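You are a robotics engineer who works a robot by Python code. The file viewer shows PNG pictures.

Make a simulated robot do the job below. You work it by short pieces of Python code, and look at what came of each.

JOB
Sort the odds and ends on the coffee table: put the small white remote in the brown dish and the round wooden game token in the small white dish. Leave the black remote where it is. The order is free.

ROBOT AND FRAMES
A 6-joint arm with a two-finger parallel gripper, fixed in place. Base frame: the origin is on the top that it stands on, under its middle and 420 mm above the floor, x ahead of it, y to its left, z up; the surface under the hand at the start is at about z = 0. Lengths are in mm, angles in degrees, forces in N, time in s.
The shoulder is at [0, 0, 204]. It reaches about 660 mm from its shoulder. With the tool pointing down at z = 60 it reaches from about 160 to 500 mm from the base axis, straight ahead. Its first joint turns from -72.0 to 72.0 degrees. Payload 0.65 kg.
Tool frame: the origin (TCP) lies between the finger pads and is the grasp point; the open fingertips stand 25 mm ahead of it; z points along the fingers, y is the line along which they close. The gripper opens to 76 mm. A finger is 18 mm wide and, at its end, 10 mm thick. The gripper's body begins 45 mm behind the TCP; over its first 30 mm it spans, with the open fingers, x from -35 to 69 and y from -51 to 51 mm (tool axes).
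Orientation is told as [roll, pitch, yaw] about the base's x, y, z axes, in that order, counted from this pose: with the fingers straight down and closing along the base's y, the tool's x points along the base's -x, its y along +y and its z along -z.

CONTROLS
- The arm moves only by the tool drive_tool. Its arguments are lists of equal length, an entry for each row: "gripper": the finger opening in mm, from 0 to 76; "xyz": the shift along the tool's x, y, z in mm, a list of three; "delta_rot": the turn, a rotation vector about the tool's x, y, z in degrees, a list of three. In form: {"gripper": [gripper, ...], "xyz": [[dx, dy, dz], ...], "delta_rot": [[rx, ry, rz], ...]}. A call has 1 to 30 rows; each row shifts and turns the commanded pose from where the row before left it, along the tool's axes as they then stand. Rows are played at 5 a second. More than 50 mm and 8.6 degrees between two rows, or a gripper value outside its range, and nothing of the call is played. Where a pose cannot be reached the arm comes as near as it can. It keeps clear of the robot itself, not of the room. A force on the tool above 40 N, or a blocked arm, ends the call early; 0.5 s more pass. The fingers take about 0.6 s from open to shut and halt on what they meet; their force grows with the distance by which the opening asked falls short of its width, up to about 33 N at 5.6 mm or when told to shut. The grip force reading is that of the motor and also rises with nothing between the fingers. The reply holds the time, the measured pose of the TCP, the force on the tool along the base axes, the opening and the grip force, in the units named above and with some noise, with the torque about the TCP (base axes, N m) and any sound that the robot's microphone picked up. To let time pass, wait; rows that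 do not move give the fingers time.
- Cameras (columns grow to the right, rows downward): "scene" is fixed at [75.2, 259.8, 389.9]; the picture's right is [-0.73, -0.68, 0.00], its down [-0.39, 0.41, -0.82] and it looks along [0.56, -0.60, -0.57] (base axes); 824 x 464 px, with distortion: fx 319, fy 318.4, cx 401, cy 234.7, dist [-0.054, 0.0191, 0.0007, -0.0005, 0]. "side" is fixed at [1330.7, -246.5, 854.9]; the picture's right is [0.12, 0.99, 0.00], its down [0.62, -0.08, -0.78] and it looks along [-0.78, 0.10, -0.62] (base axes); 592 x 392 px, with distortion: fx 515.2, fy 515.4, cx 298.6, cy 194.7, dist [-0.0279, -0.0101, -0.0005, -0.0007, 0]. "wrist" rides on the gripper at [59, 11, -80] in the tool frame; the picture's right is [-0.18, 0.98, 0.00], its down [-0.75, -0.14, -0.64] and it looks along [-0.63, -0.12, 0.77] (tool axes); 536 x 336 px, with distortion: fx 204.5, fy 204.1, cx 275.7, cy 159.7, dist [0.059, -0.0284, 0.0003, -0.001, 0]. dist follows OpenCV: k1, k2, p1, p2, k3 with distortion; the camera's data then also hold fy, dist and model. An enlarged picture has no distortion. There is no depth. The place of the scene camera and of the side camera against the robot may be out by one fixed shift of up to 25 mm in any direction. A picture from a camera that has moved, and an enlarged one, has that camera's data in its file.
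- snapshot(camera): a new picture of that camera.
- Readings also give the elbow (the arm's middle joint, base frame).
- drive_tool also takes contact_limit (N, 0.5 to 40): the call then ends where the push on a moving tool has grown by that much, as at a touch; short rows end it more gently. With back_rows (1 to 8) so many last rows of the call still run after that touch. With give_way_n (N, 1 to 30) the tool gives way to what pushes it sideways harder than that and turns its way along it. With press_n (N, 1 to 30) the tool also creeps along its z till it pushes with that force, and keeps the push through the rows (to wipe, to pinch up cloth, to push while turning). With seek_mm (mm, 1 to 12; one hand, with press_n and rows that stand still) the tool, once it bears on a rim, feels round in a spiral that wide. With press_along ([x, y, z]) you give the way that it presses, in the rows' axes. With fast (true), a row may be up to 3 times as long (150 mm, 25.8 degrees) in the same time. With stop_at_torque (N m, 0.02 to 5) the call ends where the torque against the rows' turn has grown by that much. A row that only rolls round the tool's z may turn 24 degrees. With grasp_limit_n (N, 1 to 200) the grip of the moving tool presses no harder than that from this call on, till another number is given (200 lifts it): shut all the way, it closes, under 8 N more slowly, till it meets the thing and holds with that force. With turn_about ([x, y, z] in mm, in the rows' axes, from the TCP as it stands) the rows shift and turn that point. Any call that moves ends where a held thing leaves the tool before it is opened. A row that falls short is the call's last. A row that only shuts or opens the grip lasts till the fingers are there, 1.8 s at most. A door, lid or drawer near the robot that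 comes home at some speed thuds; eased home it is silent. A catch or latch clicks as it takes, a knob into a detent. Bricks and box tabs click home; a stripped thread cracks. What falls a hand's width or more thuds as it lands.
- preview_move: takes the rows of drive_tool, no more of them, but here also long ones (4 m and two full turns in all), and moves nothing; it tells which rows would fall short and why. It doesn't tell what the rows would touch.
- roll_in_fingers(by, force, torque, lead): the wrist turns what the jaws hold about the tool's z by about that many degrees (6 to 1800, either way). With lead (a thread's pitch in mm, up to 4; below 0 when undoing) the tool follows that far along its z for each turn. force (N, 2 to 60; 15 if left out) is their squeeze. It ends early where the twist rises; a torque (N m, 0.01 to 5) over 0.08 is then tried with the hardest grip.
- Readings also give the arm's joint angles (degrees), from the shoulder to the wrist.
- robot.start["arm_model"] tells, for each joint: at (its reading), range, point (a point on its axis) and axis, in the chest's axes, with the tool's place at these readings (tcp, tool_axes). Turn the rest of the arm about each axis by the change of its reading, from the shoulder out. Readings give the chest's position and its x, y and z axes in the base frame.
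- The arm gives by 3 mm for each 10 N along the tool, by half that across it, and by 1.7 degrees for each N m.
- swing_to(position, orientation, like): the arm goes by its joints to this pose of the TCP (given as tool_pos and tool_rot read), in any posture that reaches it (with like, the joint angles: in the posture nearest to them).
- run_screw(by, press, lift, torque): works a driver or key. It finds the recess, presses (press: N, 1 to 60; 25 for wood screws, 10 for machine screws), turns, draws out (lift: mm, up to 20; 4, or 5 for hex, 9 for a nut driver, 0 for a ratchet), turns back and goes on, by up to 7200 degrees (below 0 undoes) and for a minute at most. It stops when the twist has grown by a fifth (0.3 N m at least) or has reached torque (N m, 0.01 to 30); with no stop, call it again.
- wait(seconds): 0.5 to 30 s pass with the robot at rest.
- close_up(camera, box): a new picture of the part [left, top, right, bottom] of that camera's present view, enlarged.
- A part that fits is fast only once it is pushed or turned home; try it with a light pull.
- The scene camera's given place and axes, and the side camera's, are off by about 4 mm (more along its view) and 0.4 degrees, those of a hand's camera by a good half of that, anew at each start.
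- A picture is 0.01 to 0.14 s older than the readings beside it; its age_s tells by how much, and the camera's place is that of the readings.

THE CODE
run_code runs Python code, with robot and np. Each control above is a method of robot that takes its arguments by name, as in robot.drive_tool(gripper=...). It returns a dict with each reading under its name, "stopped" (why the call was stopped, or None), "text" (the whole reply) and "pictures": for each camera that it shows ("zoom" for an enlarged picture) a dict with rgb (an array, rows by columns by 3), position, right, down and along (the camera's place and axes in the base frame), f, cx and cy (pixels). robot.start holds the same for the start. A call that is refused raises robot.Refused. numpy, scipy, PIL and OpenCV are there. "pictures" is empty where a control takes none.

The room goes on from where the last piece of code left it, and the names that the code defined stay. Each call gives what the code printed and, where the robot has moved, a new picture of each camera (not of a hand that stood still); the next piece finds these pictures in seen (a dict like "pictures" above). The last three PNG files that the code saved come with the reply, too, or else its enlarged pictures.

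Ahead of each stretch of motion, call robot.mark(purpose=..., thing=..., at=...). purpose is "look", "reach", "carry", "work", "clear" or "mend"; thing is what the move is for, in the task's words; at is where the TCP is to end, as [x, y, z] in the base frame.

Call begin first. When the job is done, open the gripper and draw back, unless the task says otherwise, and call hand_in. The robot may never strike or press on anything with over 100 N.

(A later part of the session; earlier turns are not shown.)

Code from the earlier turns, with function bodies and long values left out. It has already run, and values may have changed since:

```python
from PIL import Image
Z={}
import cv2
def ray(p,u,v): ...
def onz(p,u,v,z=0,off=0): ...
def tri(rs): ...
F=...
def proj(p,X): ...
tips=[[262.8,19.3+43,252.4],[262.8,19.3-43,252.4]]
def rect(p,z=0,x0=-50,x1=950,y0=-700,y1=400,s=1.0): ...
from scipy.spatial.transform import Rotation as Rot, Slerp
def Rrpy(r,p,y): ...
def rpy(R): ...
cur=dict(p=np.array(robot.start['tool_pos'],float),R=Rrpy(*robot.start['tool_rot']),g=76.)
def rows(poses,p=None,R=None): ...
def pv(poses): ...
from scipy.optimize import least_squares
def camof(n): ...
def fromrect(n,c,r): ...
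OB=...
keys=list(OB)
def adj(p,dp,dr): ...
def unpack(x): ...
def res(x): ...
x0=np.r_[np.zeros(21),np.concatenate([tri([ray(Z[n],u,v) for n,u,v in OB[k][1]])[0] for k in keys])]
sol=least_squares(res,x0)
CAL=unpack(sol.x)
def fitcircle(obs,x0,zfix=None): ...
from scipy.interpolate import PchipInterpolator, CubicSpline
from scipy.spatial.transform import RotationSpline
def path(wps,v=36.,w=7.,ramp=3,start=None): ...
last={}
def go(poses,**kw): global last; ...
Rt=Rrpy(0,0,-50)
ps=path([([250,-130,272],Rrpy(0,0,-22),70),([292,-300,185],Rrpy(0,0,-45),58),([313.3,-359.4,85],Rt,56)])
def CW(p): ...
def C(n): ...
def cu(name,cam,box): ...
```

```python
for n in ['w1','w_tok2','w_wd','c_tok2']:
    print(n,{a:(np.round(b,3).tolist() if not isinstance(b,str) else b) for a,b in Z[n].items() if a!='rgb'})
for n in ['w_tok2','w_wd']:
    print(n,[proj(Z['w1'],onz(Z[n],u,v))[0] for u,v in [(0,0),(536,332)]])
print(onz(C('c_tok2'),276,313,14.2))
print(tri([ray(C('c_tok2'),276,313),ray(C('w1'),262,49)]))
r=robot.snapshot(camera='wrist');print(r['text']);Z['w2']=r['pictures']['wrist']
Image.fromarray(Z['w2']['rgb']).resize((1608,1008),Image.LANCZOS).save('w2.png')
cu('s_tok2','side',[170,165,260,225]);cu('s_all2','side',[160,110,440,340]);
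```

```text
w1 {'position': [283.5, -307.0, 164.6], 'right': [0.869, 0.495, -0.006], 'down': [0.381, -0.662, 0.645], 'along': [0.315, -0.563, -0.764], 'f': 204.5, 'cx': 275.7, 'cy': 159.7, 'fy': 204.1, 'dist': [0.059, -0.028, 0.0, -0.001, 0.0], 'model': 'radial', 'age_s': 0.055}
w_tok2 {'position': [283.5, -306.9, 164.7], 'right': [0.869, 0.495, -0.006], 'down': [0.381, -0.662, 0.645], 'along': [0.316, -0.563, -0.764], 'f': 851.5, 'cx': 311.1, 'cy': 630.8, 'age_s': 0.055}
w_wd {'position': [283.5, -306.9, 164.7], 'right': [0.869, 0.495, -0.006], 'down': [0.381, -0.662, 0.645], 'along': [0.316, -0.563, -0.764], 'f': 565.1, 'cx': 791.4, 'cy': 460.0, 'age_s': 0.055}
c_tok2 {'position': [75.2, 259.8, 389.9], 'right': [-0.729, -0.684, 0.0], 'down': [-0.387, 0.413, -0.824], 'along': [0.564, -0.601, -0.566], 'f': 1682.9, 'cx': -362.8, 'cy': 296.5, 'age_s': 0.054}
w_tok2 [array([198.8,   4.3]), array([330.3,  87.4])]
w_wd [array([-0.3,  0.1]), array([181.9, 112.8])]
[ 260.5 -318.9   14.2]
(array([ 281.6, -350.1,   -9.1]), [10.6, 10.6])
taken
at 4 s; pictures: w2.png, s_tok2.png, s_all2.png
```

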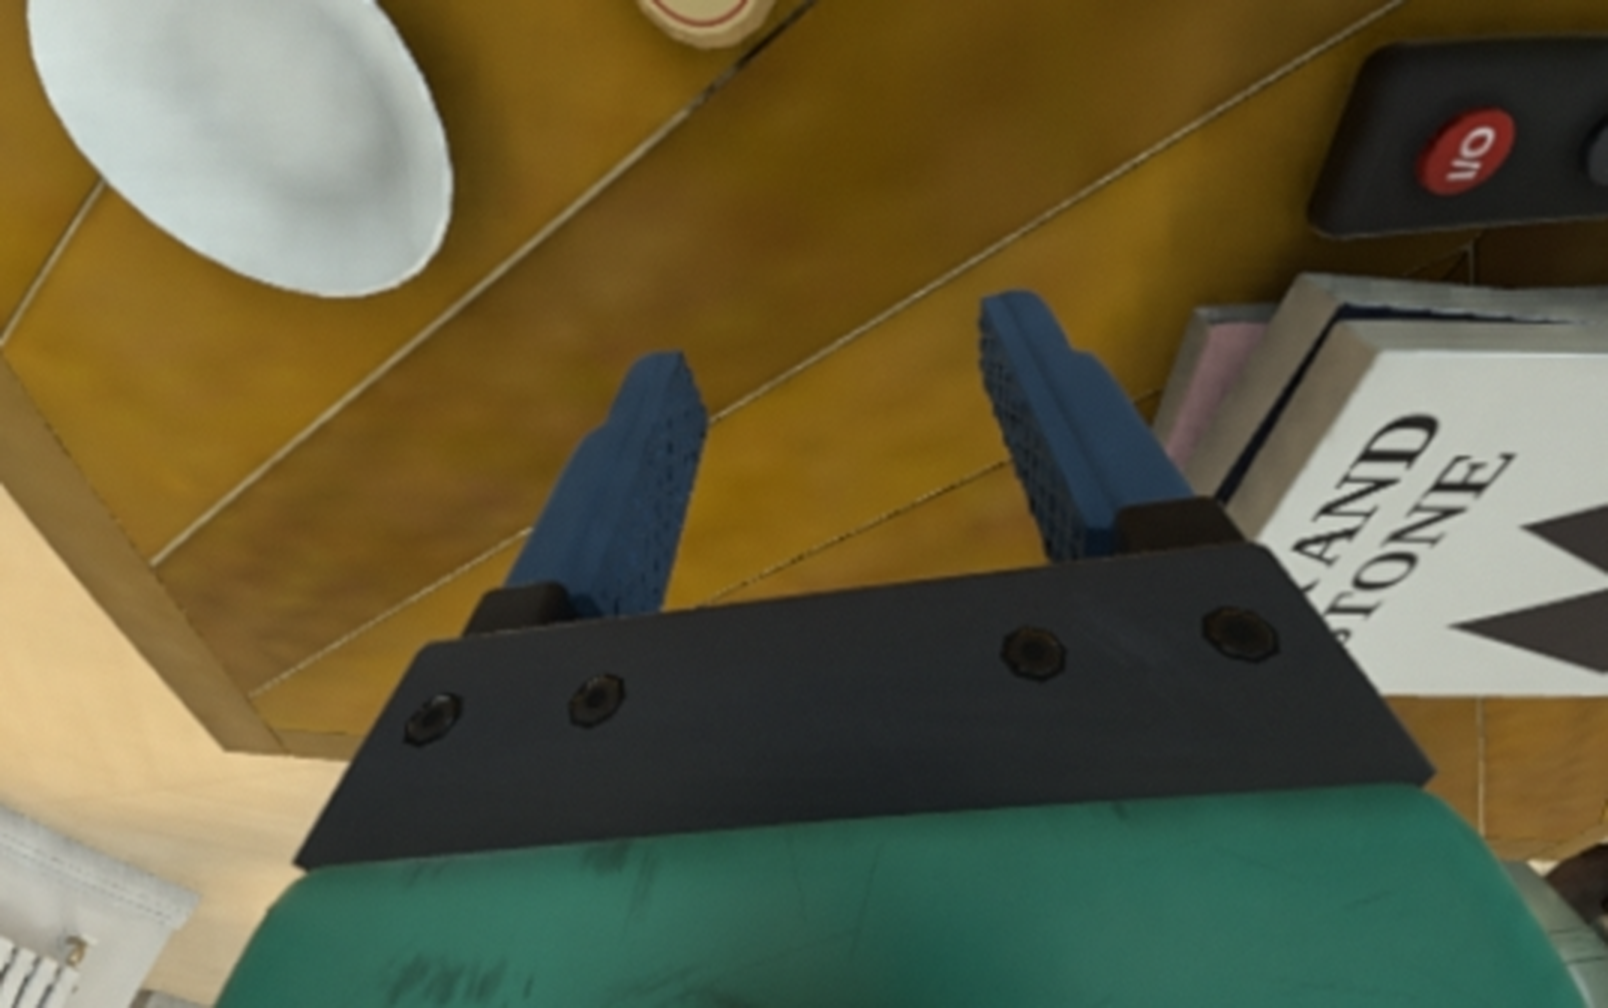

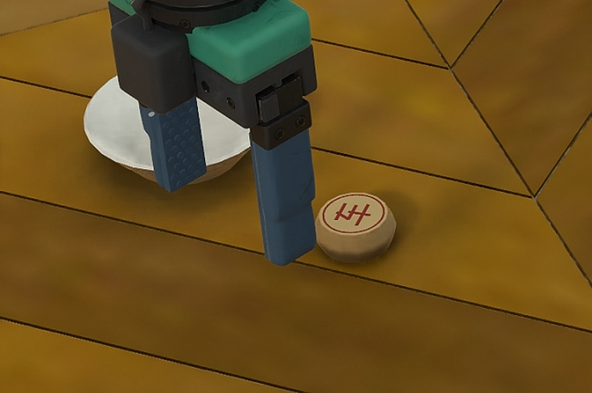

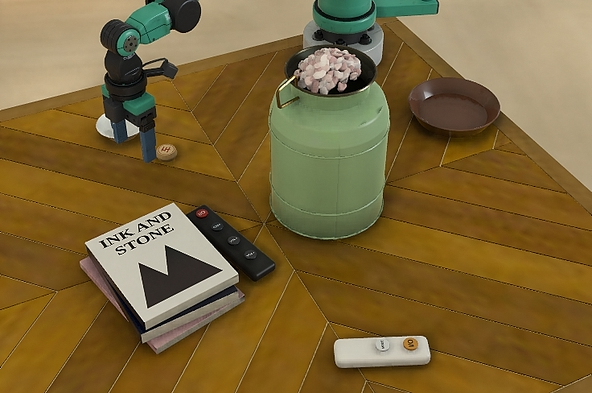

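```python
import time
print(tri([ray(C('c_tok2'),276,313),ray(C('s_tok2'),353,213)]))
time.sleep(0.5)
cu('c_tok3','scene',[470,180,620,265]);cu('w_tok3','wrist',[190,0,290,62]);cu('s_tok3','side',[170,165,260,225])
def redc(p):
    a=p['rgb'].astype(int);m=(a[...,0]>1.9*a[...,1])&(a[...,2]>0.55*a[...,1])&(a[...,0]>90)
    v,u=np.nonzero(m);return (u.min()+u.max())/2,(v.min()+v.max())/2,u.mean(),v.mean()
for n in ['c_tok2','c_tok3','s_tok2','s_tok3']: print(n,redc(Z[n]))
print('white rim',fitcircle({'s_tok':[(84,122),(190,55),(277,103),(170,170),(110,80),(240,152),(250,68),(105,156)],'c_tok':[(422,216),(505,175),(696,275),(610,320),(470,283),(630,205)],'w_wd':[(41,0),(58,68),(116,161),(230,255),(345,296),(425,272),(454,185),(430,100),(362,0)]},[185,-385,20,39]))
print('white rim wrist only',fitcircle({'w_wd':[(41,0),(58,68),(116,161),(230,255),(345,296),(425,272),(454,185),(430,100),(362,0)]},[185,-385,20,39],20))
print('white floor',fitcircle({'w_wd':[(207,70),(270,165),(350,208),(407,170),(370,65),(270,10)],'c_tok':[(540,254),(480,270),(600,285)]},[185,-385,4,20]))
print('token',fitcircle({'w_tok2':[(66,0),(101,30),(143,45),(186,40),(220,16)]},[260,-319,7,17],7))
```

```text
(array([ 260.3, -318.8,   14.5]), [0.3, 0.3])
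c_tok2 (np.float64(276.5), np.float64(311.0), np.float64(276.2121212121212), np.float64(312.06060606060606))
c_tok3 (np.float64(276.5), np.float64(311.5), np.float64(275.2857142857143), np.float64(312.14285714285717))
s_tok2 (np.float64(353.0), np.float64(213.5), np.float64(351.52666666666664), np.float64(213.11333333333334))
s_tok3 (np.float64(353.0), np.float64(213.5), np.float64(351.3246753246753), np.float64(213.12337662337663))
white rim (array([ 190.9, -389.6,   19.7,   40. ]), np.float64(1.9676905588558498))
white rim wrist only (array([ 191., -390.,   20.,   40.]), np.float64(0.48958559474972674))
white floor (array([ 189.5, -391.4,    0.6,   21.7]), np.float64(2.13756627736651))
token (array([ 260.7, -320.1,    7. ,   16.7]), np.float64(0.038874964898639064))
at 4 s; pictures: c_tok3.png, w_tok3.png, s_tok3.png
```

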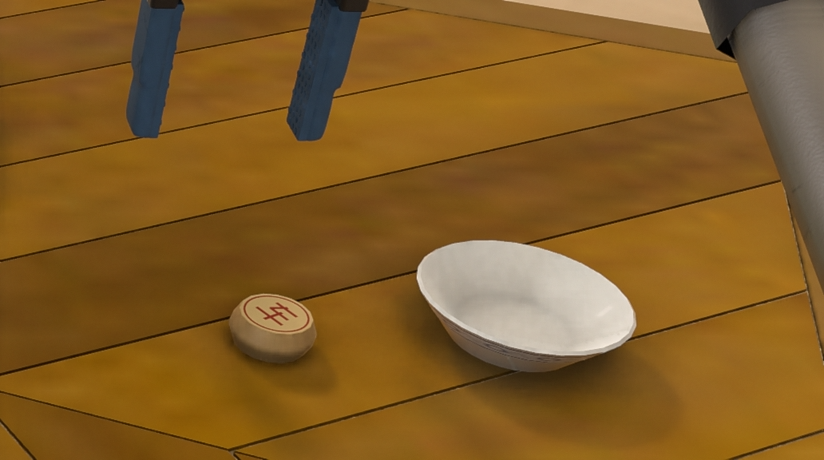

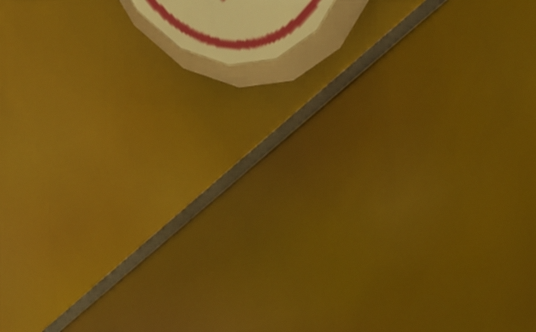

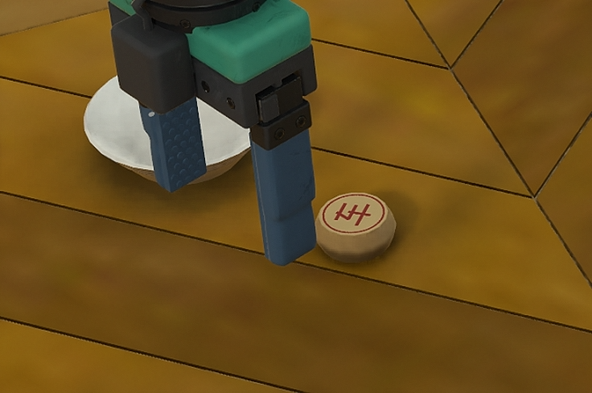

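```python
robot.mark(purpose='reach',thing='round wooden game token',at=[260.5,-319.2,29])
ps=path([([265,-322.5,56],Rt,56),([260.7,-319,29],Rt,56)],v=22,ramp=2.5)
r=go(ps)
cu('w_tok4','wrist',[180,40,390,170]);cu('c_tok4','scene',[470,180,620,265]);
```

```text
clock: 5.8
tool_pos: [260.2, -319.6, 30.7]
tool_rot: [-0.3, 0.0, -49.7]
wrist_force: [-0.8, 0.5, 0.2]
moment: [0.0, -0.01, 0.01]
width: 55.0
grasp_force: 0.0
joint angles: [50.7, 52.9, 0.0, 130.3, -0.3, 90.0, -1.0]
elbow: [100.1, -120.7, 328.6]
joints allow a turn about the tool's z of: [170.0, -170.0]
chest position: [-0.5, -0.5, 204.3]
chest axes: [[1.0, 0.0, 0.0], [0.0, 1.0, 0.0], [0.0, 0.0, 1.0]]
cmd [ 260.7 -319.    29. ] [  0.   0. -50.]
at 6 s; pictures: scene, wrist, side, w_tok4.png, c_tok4.png
```

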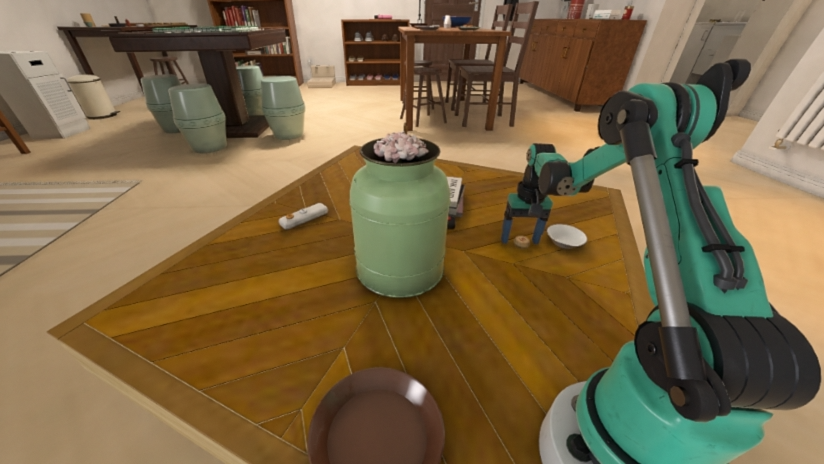

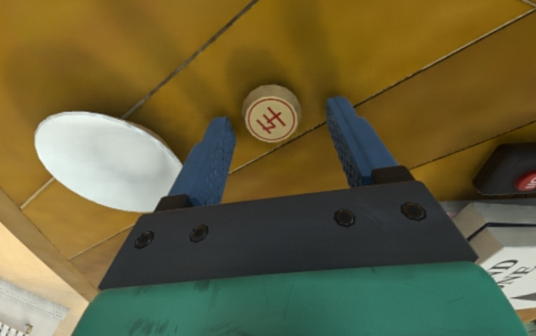

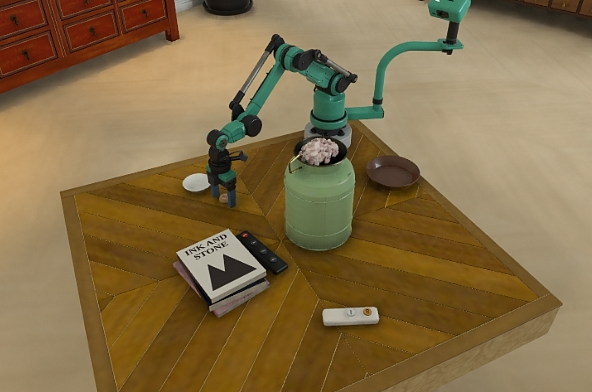

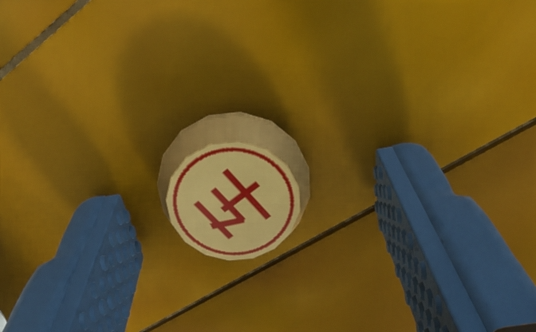

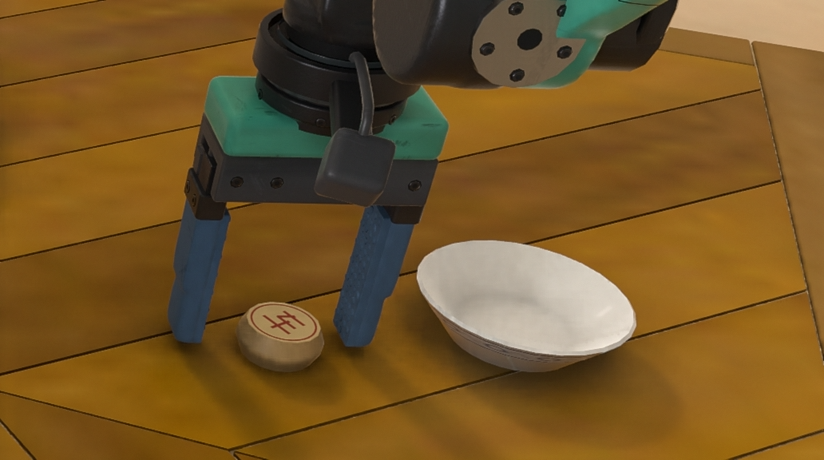

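```python
print(tri([ray(C('c_tok4'),284.5,321),ray(C('w_tok4'),233.5,203)]))
r=robot.wait(seconds=0.5);print(r['text'])
cu('w_tok5','wrist',[180,40,390,170]);cu('c_tok5','scene',[470,180,620,265]);
for n in ['c_tok4','c_tok5','w_tok4','w_tok5']: 
    c=redc(Z[n]);print(n,c,onz(C(n),c[0],c[1],14.3))
```

```text
(array([ 255.6, -316.7,   13.7]), [0.2, 0.2])
clock: 6.3
tool_pos: [260.1, -319.5, 30.5]
tool_rot: [-0.3, 0.0, -49.7]
wrist_force: [0.1, 0.5, 0.2]
mean force: [-0.02, 0.0, 0.0]
moment: [0.01, -0.02, -0.02]
width: 55.0
grasp_force: 0.1
joint angles: [50.7, 52.9, 0.0, 130.3, -0.3, 90.0, -1.0]
elbow: [100.1, -120.7, 328.6]
chest position: [-0.5, -0.5, 204.3]
chest axes: [[1.0, 0.0, 0.0], [0.0, 1.0, 0.0], [0.0, 0.0, 1.0]]
c_tok4 (np.float64(284.0), np.float64(320.0), np.float64(282.92857142857144), np.float64(321.4761904761905)) [ 256.  -316.3   14.3]
c_tok5 (np.float64(284.0), np.float64(320.0), np.float64(282.4047619047619), np.float64(321.3333333333333)) [ 256.  -316.3   14.3]
w_tok4 (np.float64(233.0), np.float64(200.5), np.float64(229.84305255579554), np.float64(206.0849532037437)) [ 254.9 -315.9   14.3]
w_tok5 (np.float64(233.5), np.float64(201.5), np.float64(229.99504249291786), np.float64(206.6041076487252)) [ 255.1 -316.    14.3]
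at 6 s; pictures: scene, wrist, side, w_tok5.png, c_tok5.png
```

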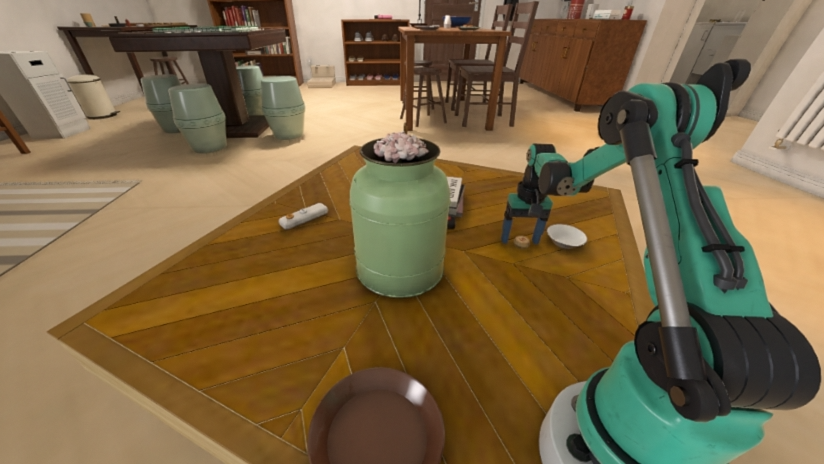

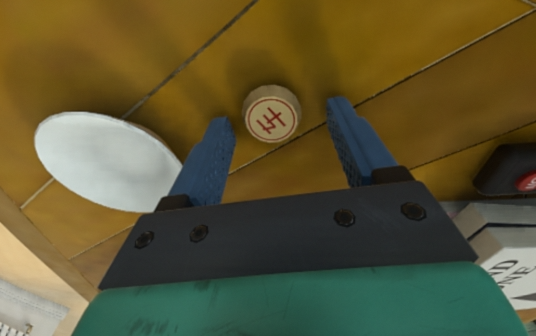

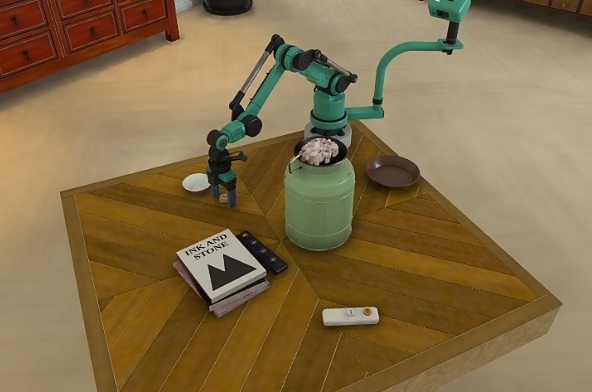

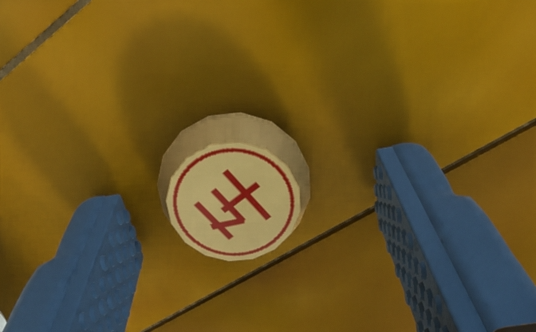

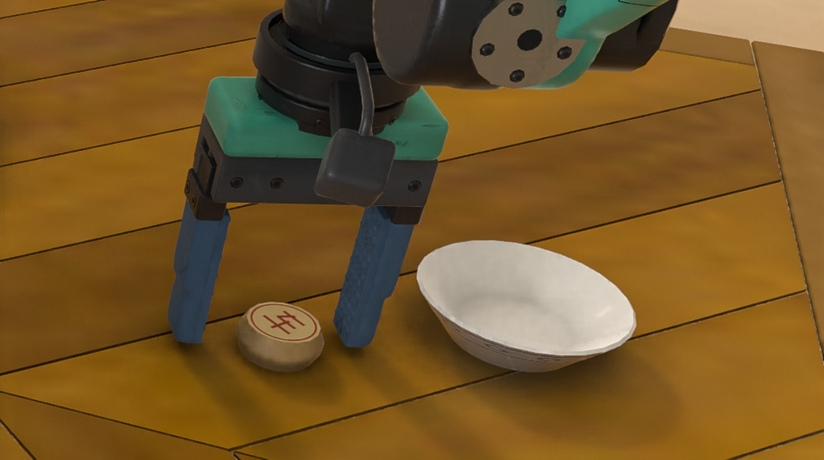

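```python
robot.mark(purpose='reach',thing='round wooden game token',at=[255.5,-316.3,28])
P=cur['p']+[-4.6,3.2,-2.8]
r=go([(P,Rt,48),(P,Rt,0)],grasp_limit_n=15)
cu('w_tok6','wrist',[180,40,390,170]);cu('c_tok6','scene',[470,180,620,265]);
c=redc(Z['w_tok6']);print(onz(C('w_tok6'),c[0],c[1],14.3))
```

```text
clock: 8.1
tool_pos: [255.9, -315.9, 26.9]
tool_rot: [-0.3, -0.1, -49.8]
wrist_force: [0.2, 1.2, 0.1]
moment: [0.03, 0.03, -0.04]
width: 31.6
grasp_force: 12.6
joint angles: [51.0, 52.2, 0.0, 132.1, -0.3, 89.9, -1.2]
elbow: [98.0, -123.5, 326.0]
joints allow a turn about the tool's z of: [170.0, -170.0]
chest position: [-0.5, -0.5, 204.3]
chest axes: [[1.0, 0.0, 0.0], [0.0, 1.0, 0.0], [0.0, 0.0, 1.0]]
cmd [ 256.1 -315.8   26.2] [  0.   0. -50.]
[ 254.8 -315.4   14.3]
at 8 s; pictures: scene, wrist, side, w_tok6.png, c_tok6.png
```

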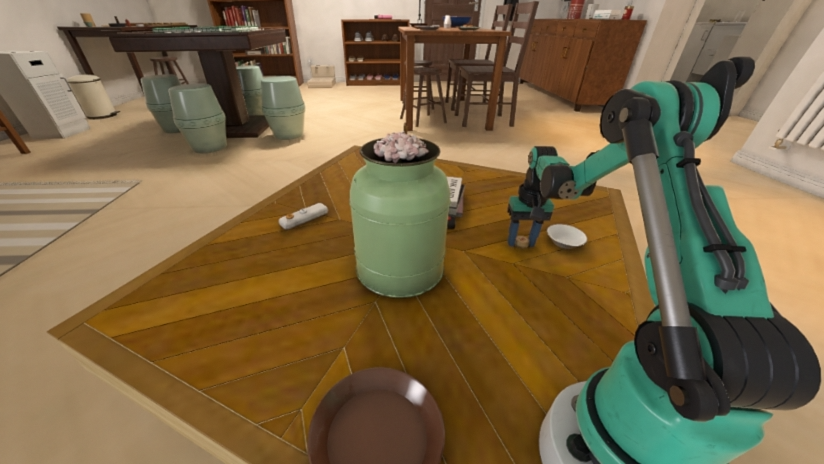

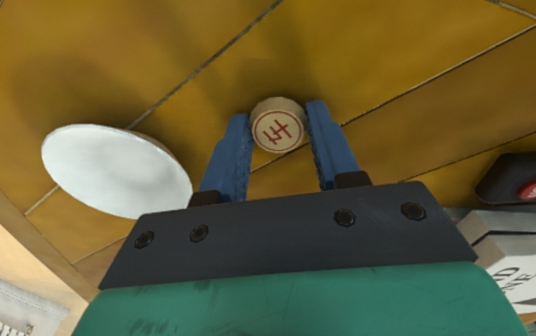

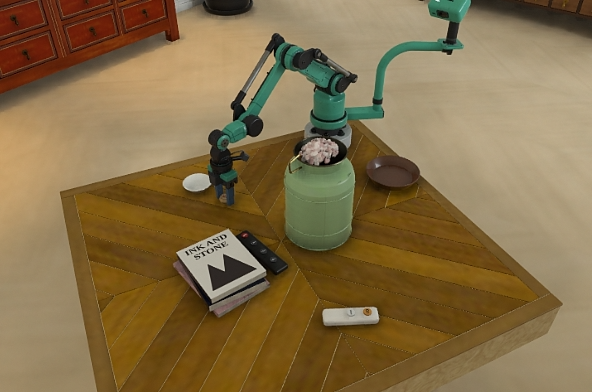

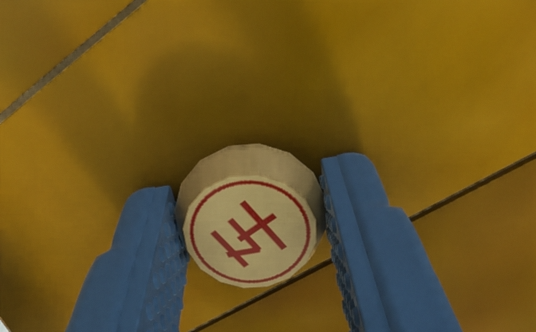

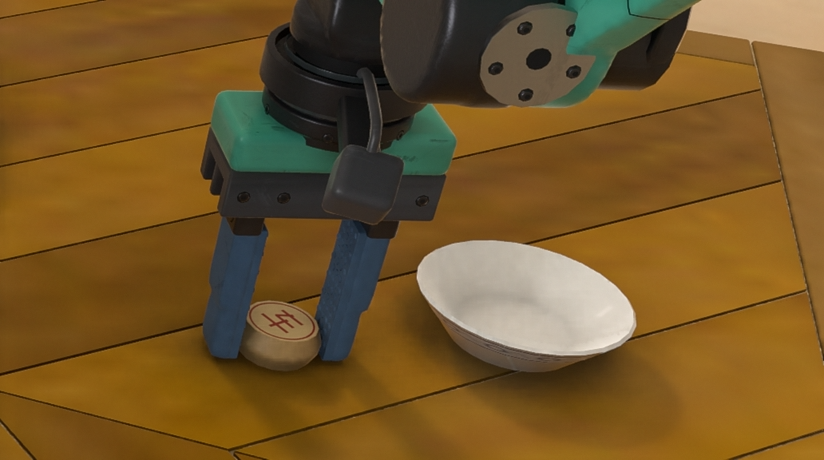

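```python
robot.mark(purpose='carry',thing='round wooden game token',at=[191.5,-390,37])
Rw=Rrpy(0,0,-56)
ps=path([([250,-323,60],Rt,0),([222,-356,72],Rrpy(0,0,-53),0),([191.8,-389.8,57],Rw,0)],v=26,ramp=2.5)
r=go(ps)
cu('w_wd2','wrist',[150,0,410,170]);cu('c_wd2','scene',[500,180,650,265]);
```

```text
clock: 10.1
tool_pos: [190.8, -390.8, 57.6]
tool_rot: [0.1, 0.1, -55.8]
wrist_force: [1.1, 0.0, -0.3]
moment: [0.0, 0.0, -0.01]
width: 31.6
grasp_force: 13.1
joint angles: [64.0, 53.6, 0.0, 119.7, 0.1, 90.1, -8.1]
elbow: [71.8, -145.6, 325.7]
joints allow a turn about the tool's z of: [180.0, -160.0]
chest position: [-0.5, -0.5, 204.3]
chest axes: [[1.0, 0.0, 0.0], [0.0, 1.0, 0.0], [0.0, 0.0, 1.0]]
cmd [ 191.8 -389.8   57. ] [  0.   0. -56.]
at 10 s; pictures: scene, wrist, side, w_wd2.png, c_wd2.png
```

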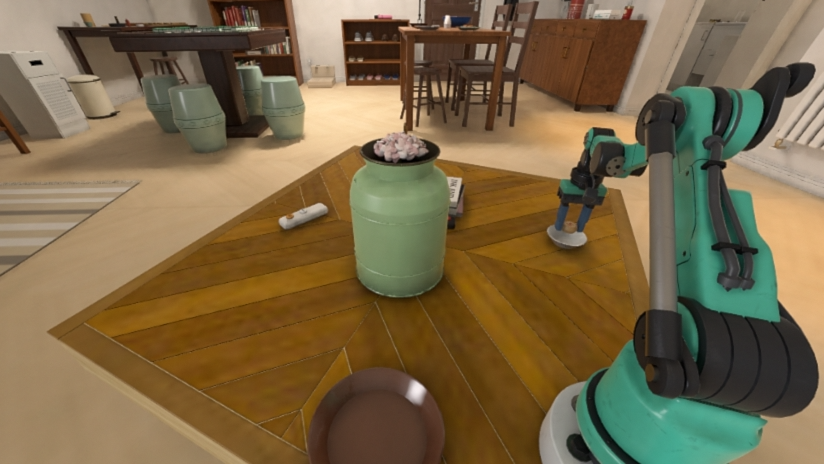

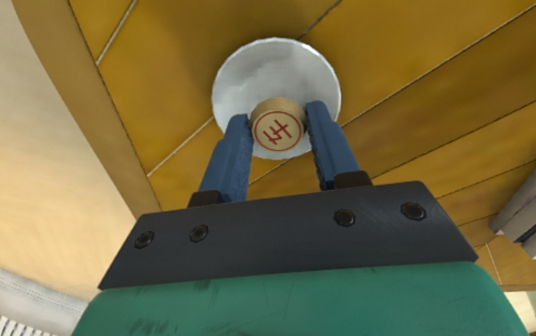

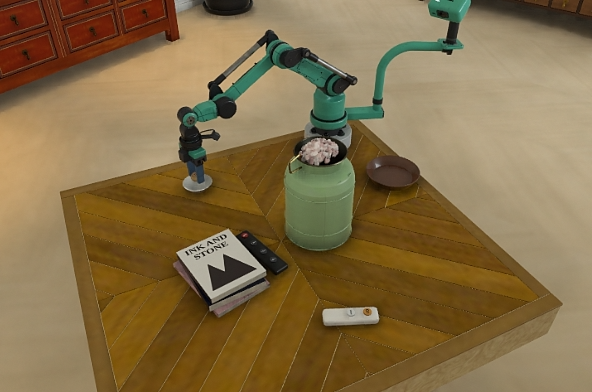

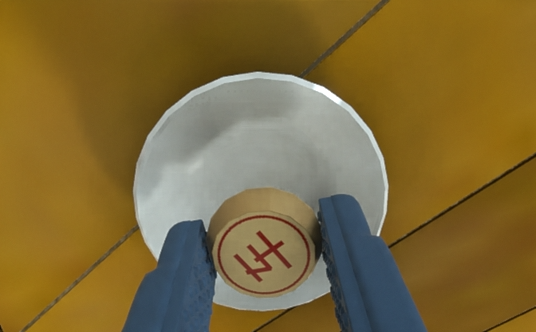

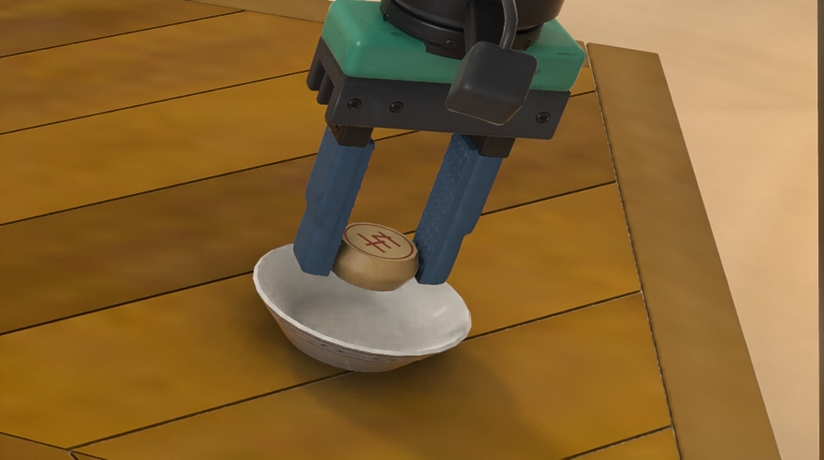

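```python
c,e=fitcircle({'w_wd2':[(133,190),(165,110),(256,71),(352,105),(388,190),(262,310),(145,243),(310,301)]},[190,-390,20,40],19.8);print(c,e)
P=np.array([191.8,-389.8,35.0]);P[:2]+=np.clip((c[:2]+[191,-389.8])/2-[190.8,-390.8],-3,3)
r=go(path([(P,Rw,0)],v=6,ramp=1.5),contact_limit=4)
if not r['stopped']:
    robot.mark(purpose='clear',thing='round wooden game token',at=P.tolist())
    r=go([(P,Rw,39)])
cu('w_wd3','wrist',[150,20,410,190]);cu('c_wd3','scene',[500,180,650,265]);
```

```text
[ 190.7 -391.1   19.8   40. ] 0.19860947191834555
clock: 11.9
tool_pos: [190.3, -389.6, 37.8]
tool_rot: [0.1, 0.1, -55.8]
wrist_force: [-0.3, 0.2, 0.9]
moment: [0.01, -0.02, -0.03]
width: 31.6
grasp_force: 12.3
joint angles: [63.9, 56.9, 0.0, 123.3, 0.1, 90.2, -8.1]
elbow: [74.4, -149.8, 311.4]
joints allow a turn about the tool's z of: [180.0, -160.0]
chest position: [-0.5, -0.5, 204.3]
chest axes: [[1.0, 0.0, 0.0], [0.0, 1.0, 0.0], [0.0, 0.0, 1.0]]
stopped in row 5: the force on the tool changed by as much as was asked; the commanded pose now lies on the row's line, as far along as the tool got
cmd [ 191.9 -389.4   35. ] [  0.   0. -56.]
STOPPED stopped in row 5: the force on the tool changed by as much as was asked; the commanded pose now lies on the row's line, as far along as the tool got
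at 12 s; pictures: scene, wrist, side, w_wd3.png, c_wd3.png
```

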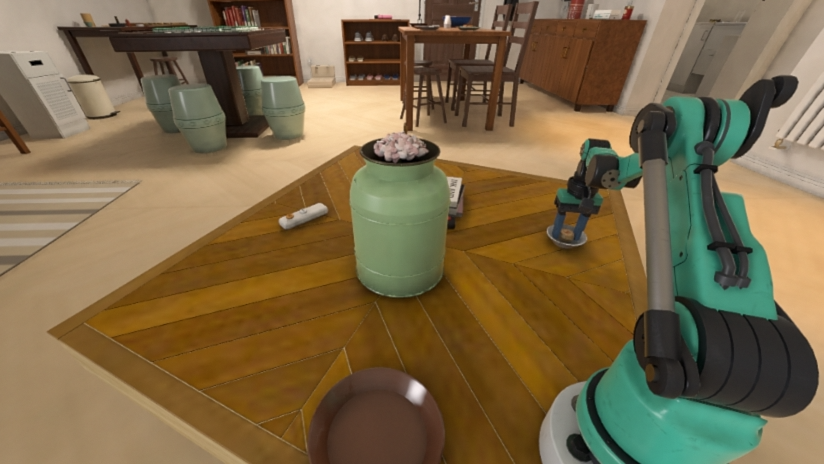

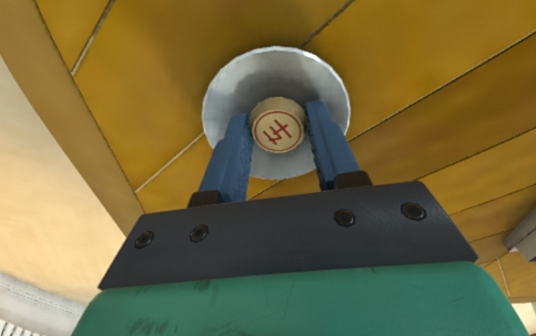

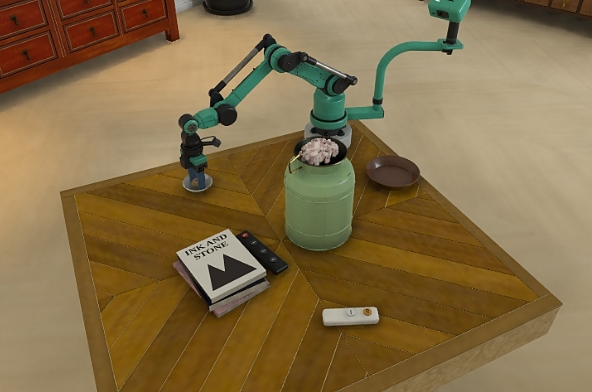

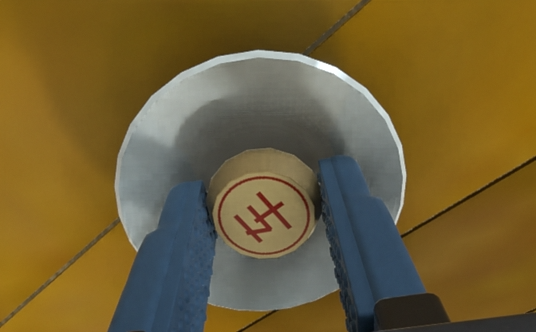

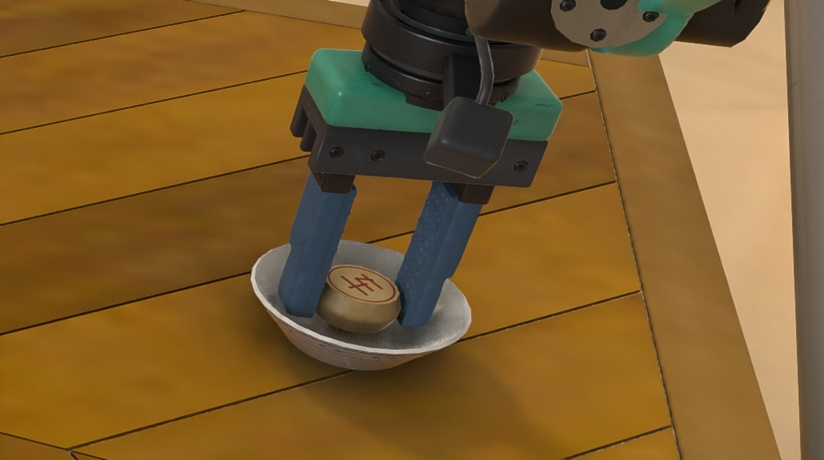

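```python
P=cur['p']+[0,0,2.5]
robot.mark(purpose='clear',thing='round wooden game token',at=P.tolist())
r=go([(P,cur['R'],38),(P,cur['R'],38)])
cu('w_wd4','wrist',[150,20,410,190]);cu('c_wd4','scene',[500,180,650,265]);
```

```text
clock: 12.8
tool_pos: [191.5, -389.6, 41.1]
tool_rot: [0.1, 0.1, -55.8]
wrist_force: [0.4, -0.2, 1.4]
moment: [-0.02, -0.02, -0.03]
width: 37.5
grasp_force: 0.0
joint angles: [63.9, 56.3, 0.0, 122.7, 0.1, 90.2, -8.1]
elbow: [74.6, -150.3, 316.2]
joints allow a turn about the tool's z of: [180.0, -160.0]
chest position: [-0.5, -0.5, 204.3]
chest axes: [[1.0, 0.0, 0.0], [0.0, 1.0, 0.0], [0.0, 0.0, 1.0]]
cmd [ 190.3 -389.6   40.3] [  0.1   0.1 -55.8]
at 13 s; pictures: scene, wrist, side, w_wd4.png, c_wd4.png
```

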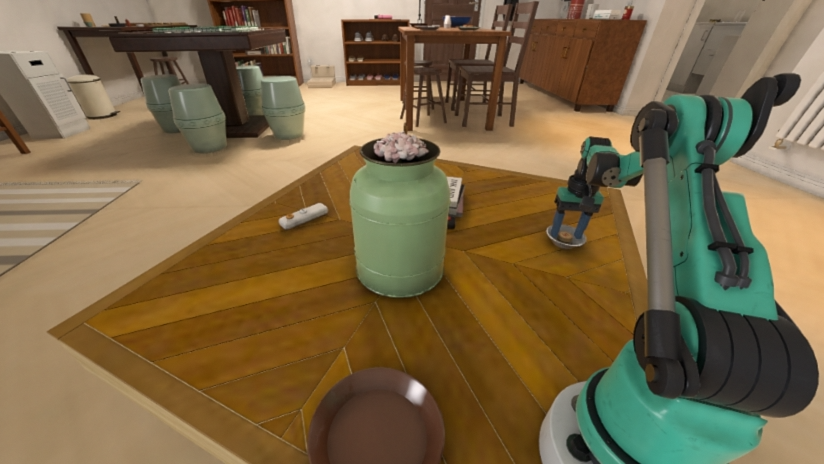

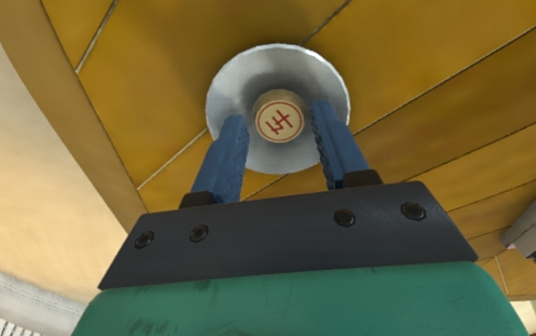

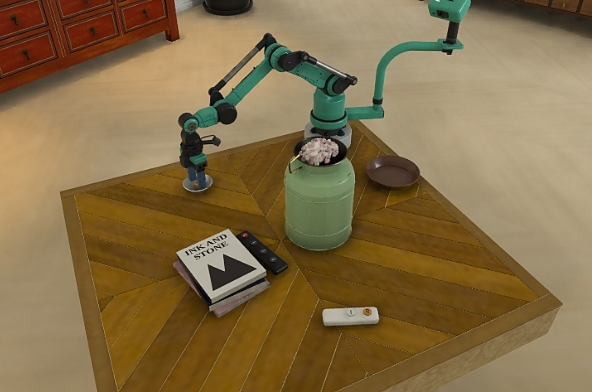

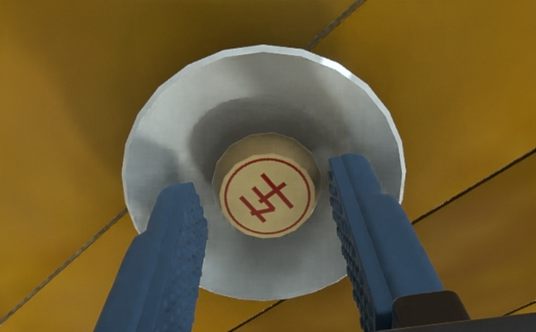

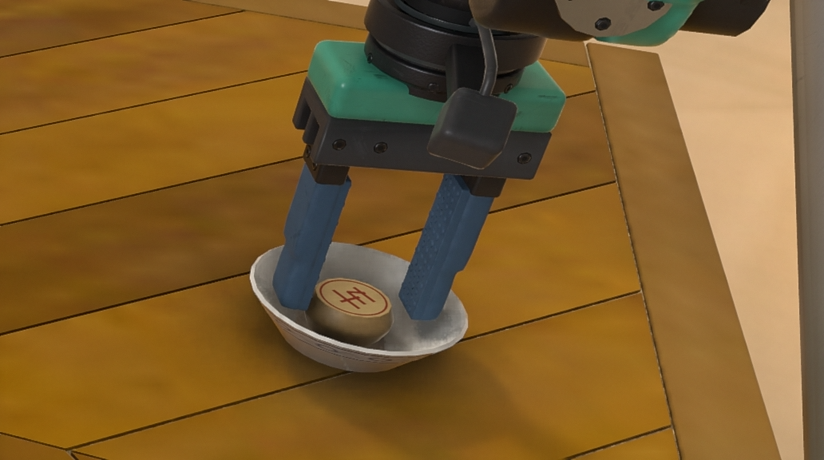

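```python
cu('s_rem2','side',[310,285,395,345]);cu('c_rem2','scene',[265,185,345,245]);cu('s_dish2','side',[350,145,440,205]);cu('c_dish2','scene',[280,355,475,464])
def whitemask(p):
    a=p['rgb'].astype(float);m=(a[...,2]>0.5*a[...,0])&(a[...,0]>45)
    n,l,st,ce=cv2.connectedComponentsWithStats(cv2.morphologyEx(m.astype(np.uint8),cv2.MORPH_OPEN,np.ones((7,7))))
    h,w=m.shape;i=min([i for i in range(1,n) if st[i,4]>3000],key=lambda i:np.hypot(ce[i,0]-w/2,ce[i,1]-h/2))
    return l==i
ang=np.radians(np.arange(0,360,6));DIR=np.stack([np.cos(ang),np.sin(ang)],1)
def support(m):
    v,u=np.nonzero(m);h=cv2.convexHull(np.stack([u,v],1).astype(np.int32))[:,0];return (h@DIR.T).max(0)
k=np.arange(300);sp=np.stack([np.sqrt(1-(1-2*(k+.5)/300)**2)*np.cos(k*2.39996),np.sqrt(1-(1-2*(k+.5)/300)**2)*np.sin(k*2.39996),1-2*(k+.5)/300],1)
def rbox(x,y,h,L,W,H,rr):
    c=np.array([[a*(L/2-rr),b*(W/2-rr),H/2+d*(H/2-rr)] for a in(-1,1) for b in(-1,1) for d in(-1,1)])
    return (c[:,None]+rr*sp[None]).reshape(-1,3)@Rot.from_euler('z',h,degrees=True).as_matrix().T+[x,y,0]
def fitrem(names,x0):
    S={n:support(whitemask(Z[n])) for n in names}
    f=lambda x:np.concatenate([(proj(C(n),rbox(*x))@DIR.T).max(0)-S[n] for n in names])
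    s=least_squares(f,x0,loss='soft_l1');return s.x,np.sqrt(np.mean(s.fun**2))
REM,e=fitrem(['s_rem2','c_rem2'],[677,-65,88,115,35,20,6]);print(REM,e)
print(fitrem(['s_rem','c_rem'],REM))
def circ(c,r,n=(0,0,1),N=72):
    n=np.array(n,float);a=np.cross(n,[1,0.1,0]);a/=np.linalg.norm(a);b=np.cross(n,a);t=np.linspace(0,2*np.pi,N,endpoint=False)
    return np.array(c)+r*(np.outer(np.cos(t),a)+np.outer(np.sin(t),b))
def overlay(n,sets,s=2,gain=1.,name=None):
    im=cv2.resize(np.clip(Z[n]['rgb']*float(gain),0,255).astype(np.uint8),None,fx=s,fy=s,interpolation=cv2.INTER_CUBIC)
    for X,col in sets:
        for u,v in proj(C(n),X): cv2.circle(im,(int((u+.5)*s),int((v+.5)*s)),1,col,-1)
    Image.fromarray(im).save((name or 'o_'+n)+'.png')
ss=[(circ([206,151,25.6],74.7),(0,255,0)),(circ([206,151,5],55.7),(0,255,255)),(circ([206,151,0],56),(255,0,255))]
overlay('s_dish2',ss,gain=2);overlay('c_dish2',ss,gain=2);overlay('w_dish',ss,gain=2)
```

```text
[677.1 -62.   86.4 115.   36.   21.1   8.8] 0.4503327650098503
(array([677.1, -62. ,  86.3, 115. ,  35.9,  21.1,   8.7]), np.float64(0.4589668199600282))
at 13 s; pictures: o_s_dish2.png, o_c_dish2.png, o_w_dish.png
```

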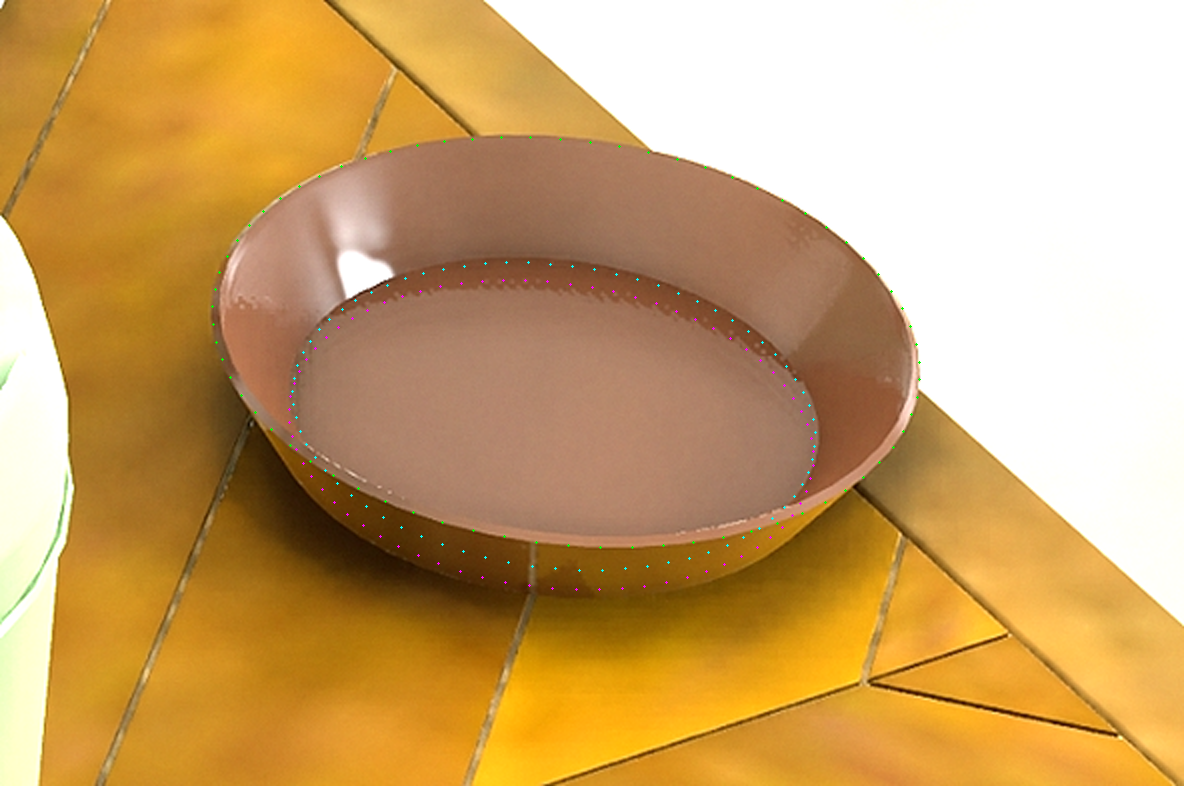

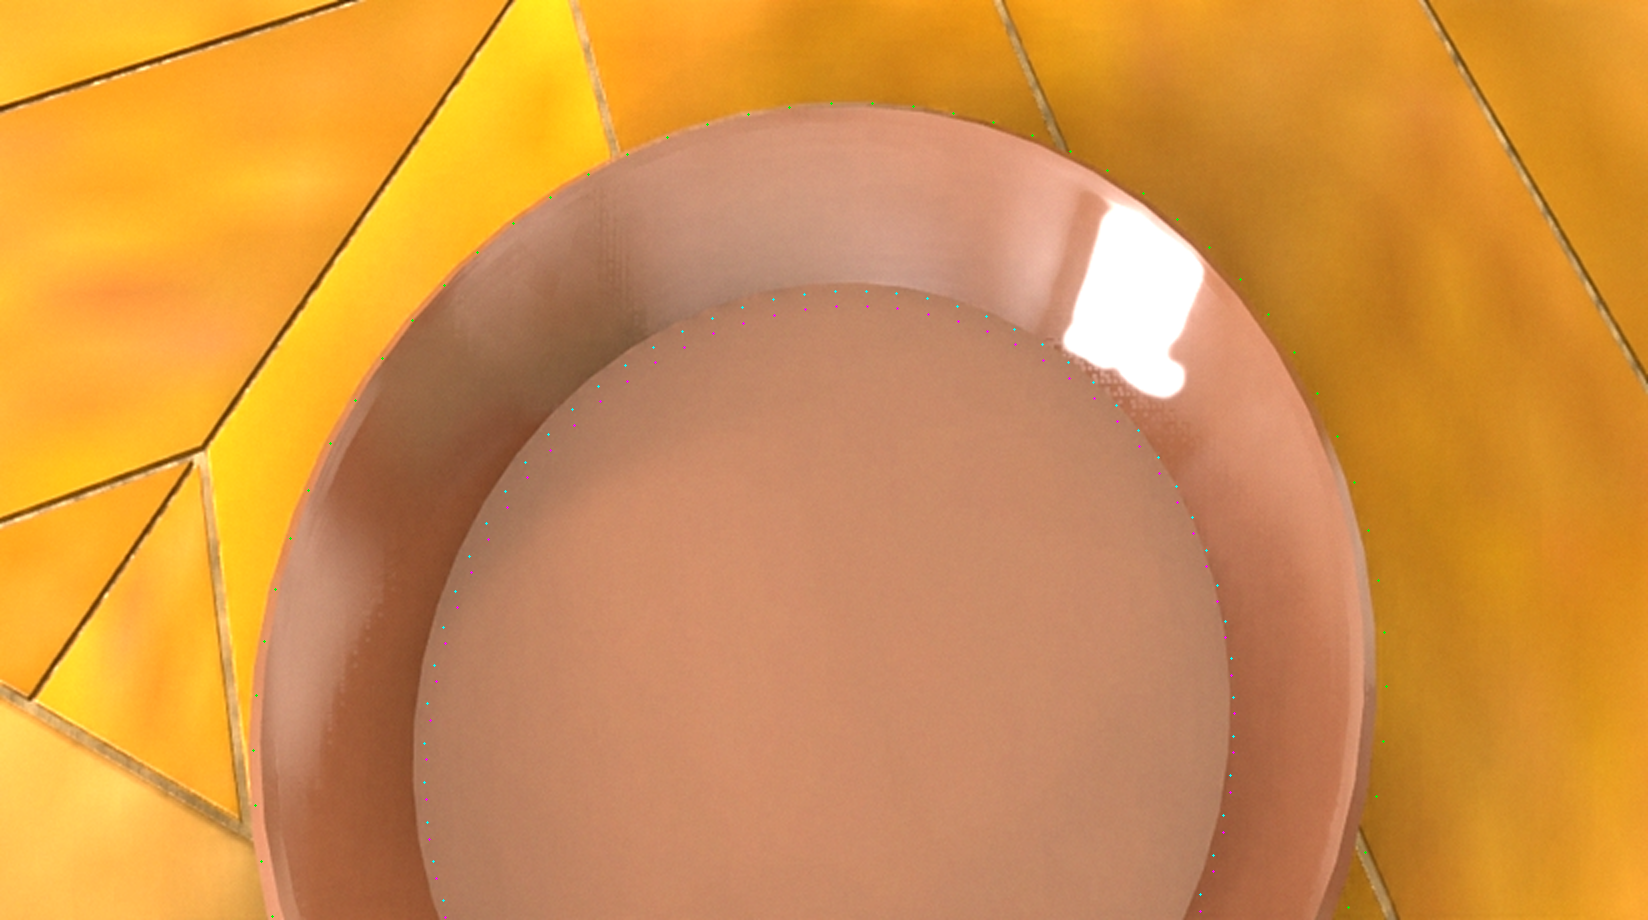

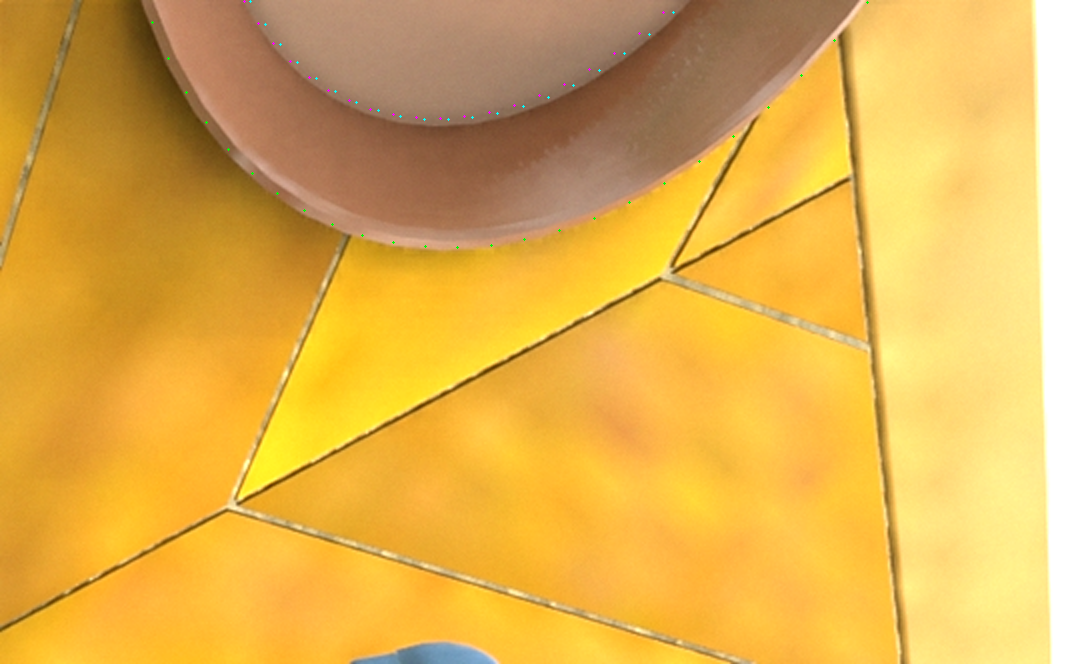

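```python
def armpts(j):
    az=np.radians(-j[0]);er=np.array([np.cos(az),np.sin(az),0]);et=np.array([-np.sin(az),np.cos(az),0]);ez=np.array([0,0,1.])
    a,b=np.radians(j[1]),np.radians(j[3])
    E=204*ez+200*(np.sin(a)*er+np.cos(a)*ez);Fp=E+200*(np.sin(b)*er+np.cos(b)*ez);W=Fp+100*er
    return E,Fp,W,er,et
def ticks(j):
    E,Fp,W,er,et=armpts(j);t=np.arange(-60,61,10)[:,None]
    return [(X+t*et,(255,0,0)) for X in (E,Fp,W,W-[0,0,70],W-[0,0,110])]+[(np.array([E,Fp,W]),(255,255,0))]
cu('s_arm','side',[165,20,345,200]);cu('c_arm','scene',[530,100,700,250])
overlay('s_rob',ticks(robot.start['joint angles']),s=3,gain=2)
overlay('s_arm',ticks(last['joint angles']),s=3,gain=2)
overlay('c_arm',ticks(last['joint angles']),s=2,gain=1.5)
print(armpts(last['joint angles'])[:3])
```

```text
(array([  73.2, -149.4,  315. ]), array([ 147.2, -300.6,  206.9]), array([ 191.2, -390.4,  206.9]))
at 13 s; pictures: o_s_rob.png, o_s_arm.png, o_c_arm.png
```

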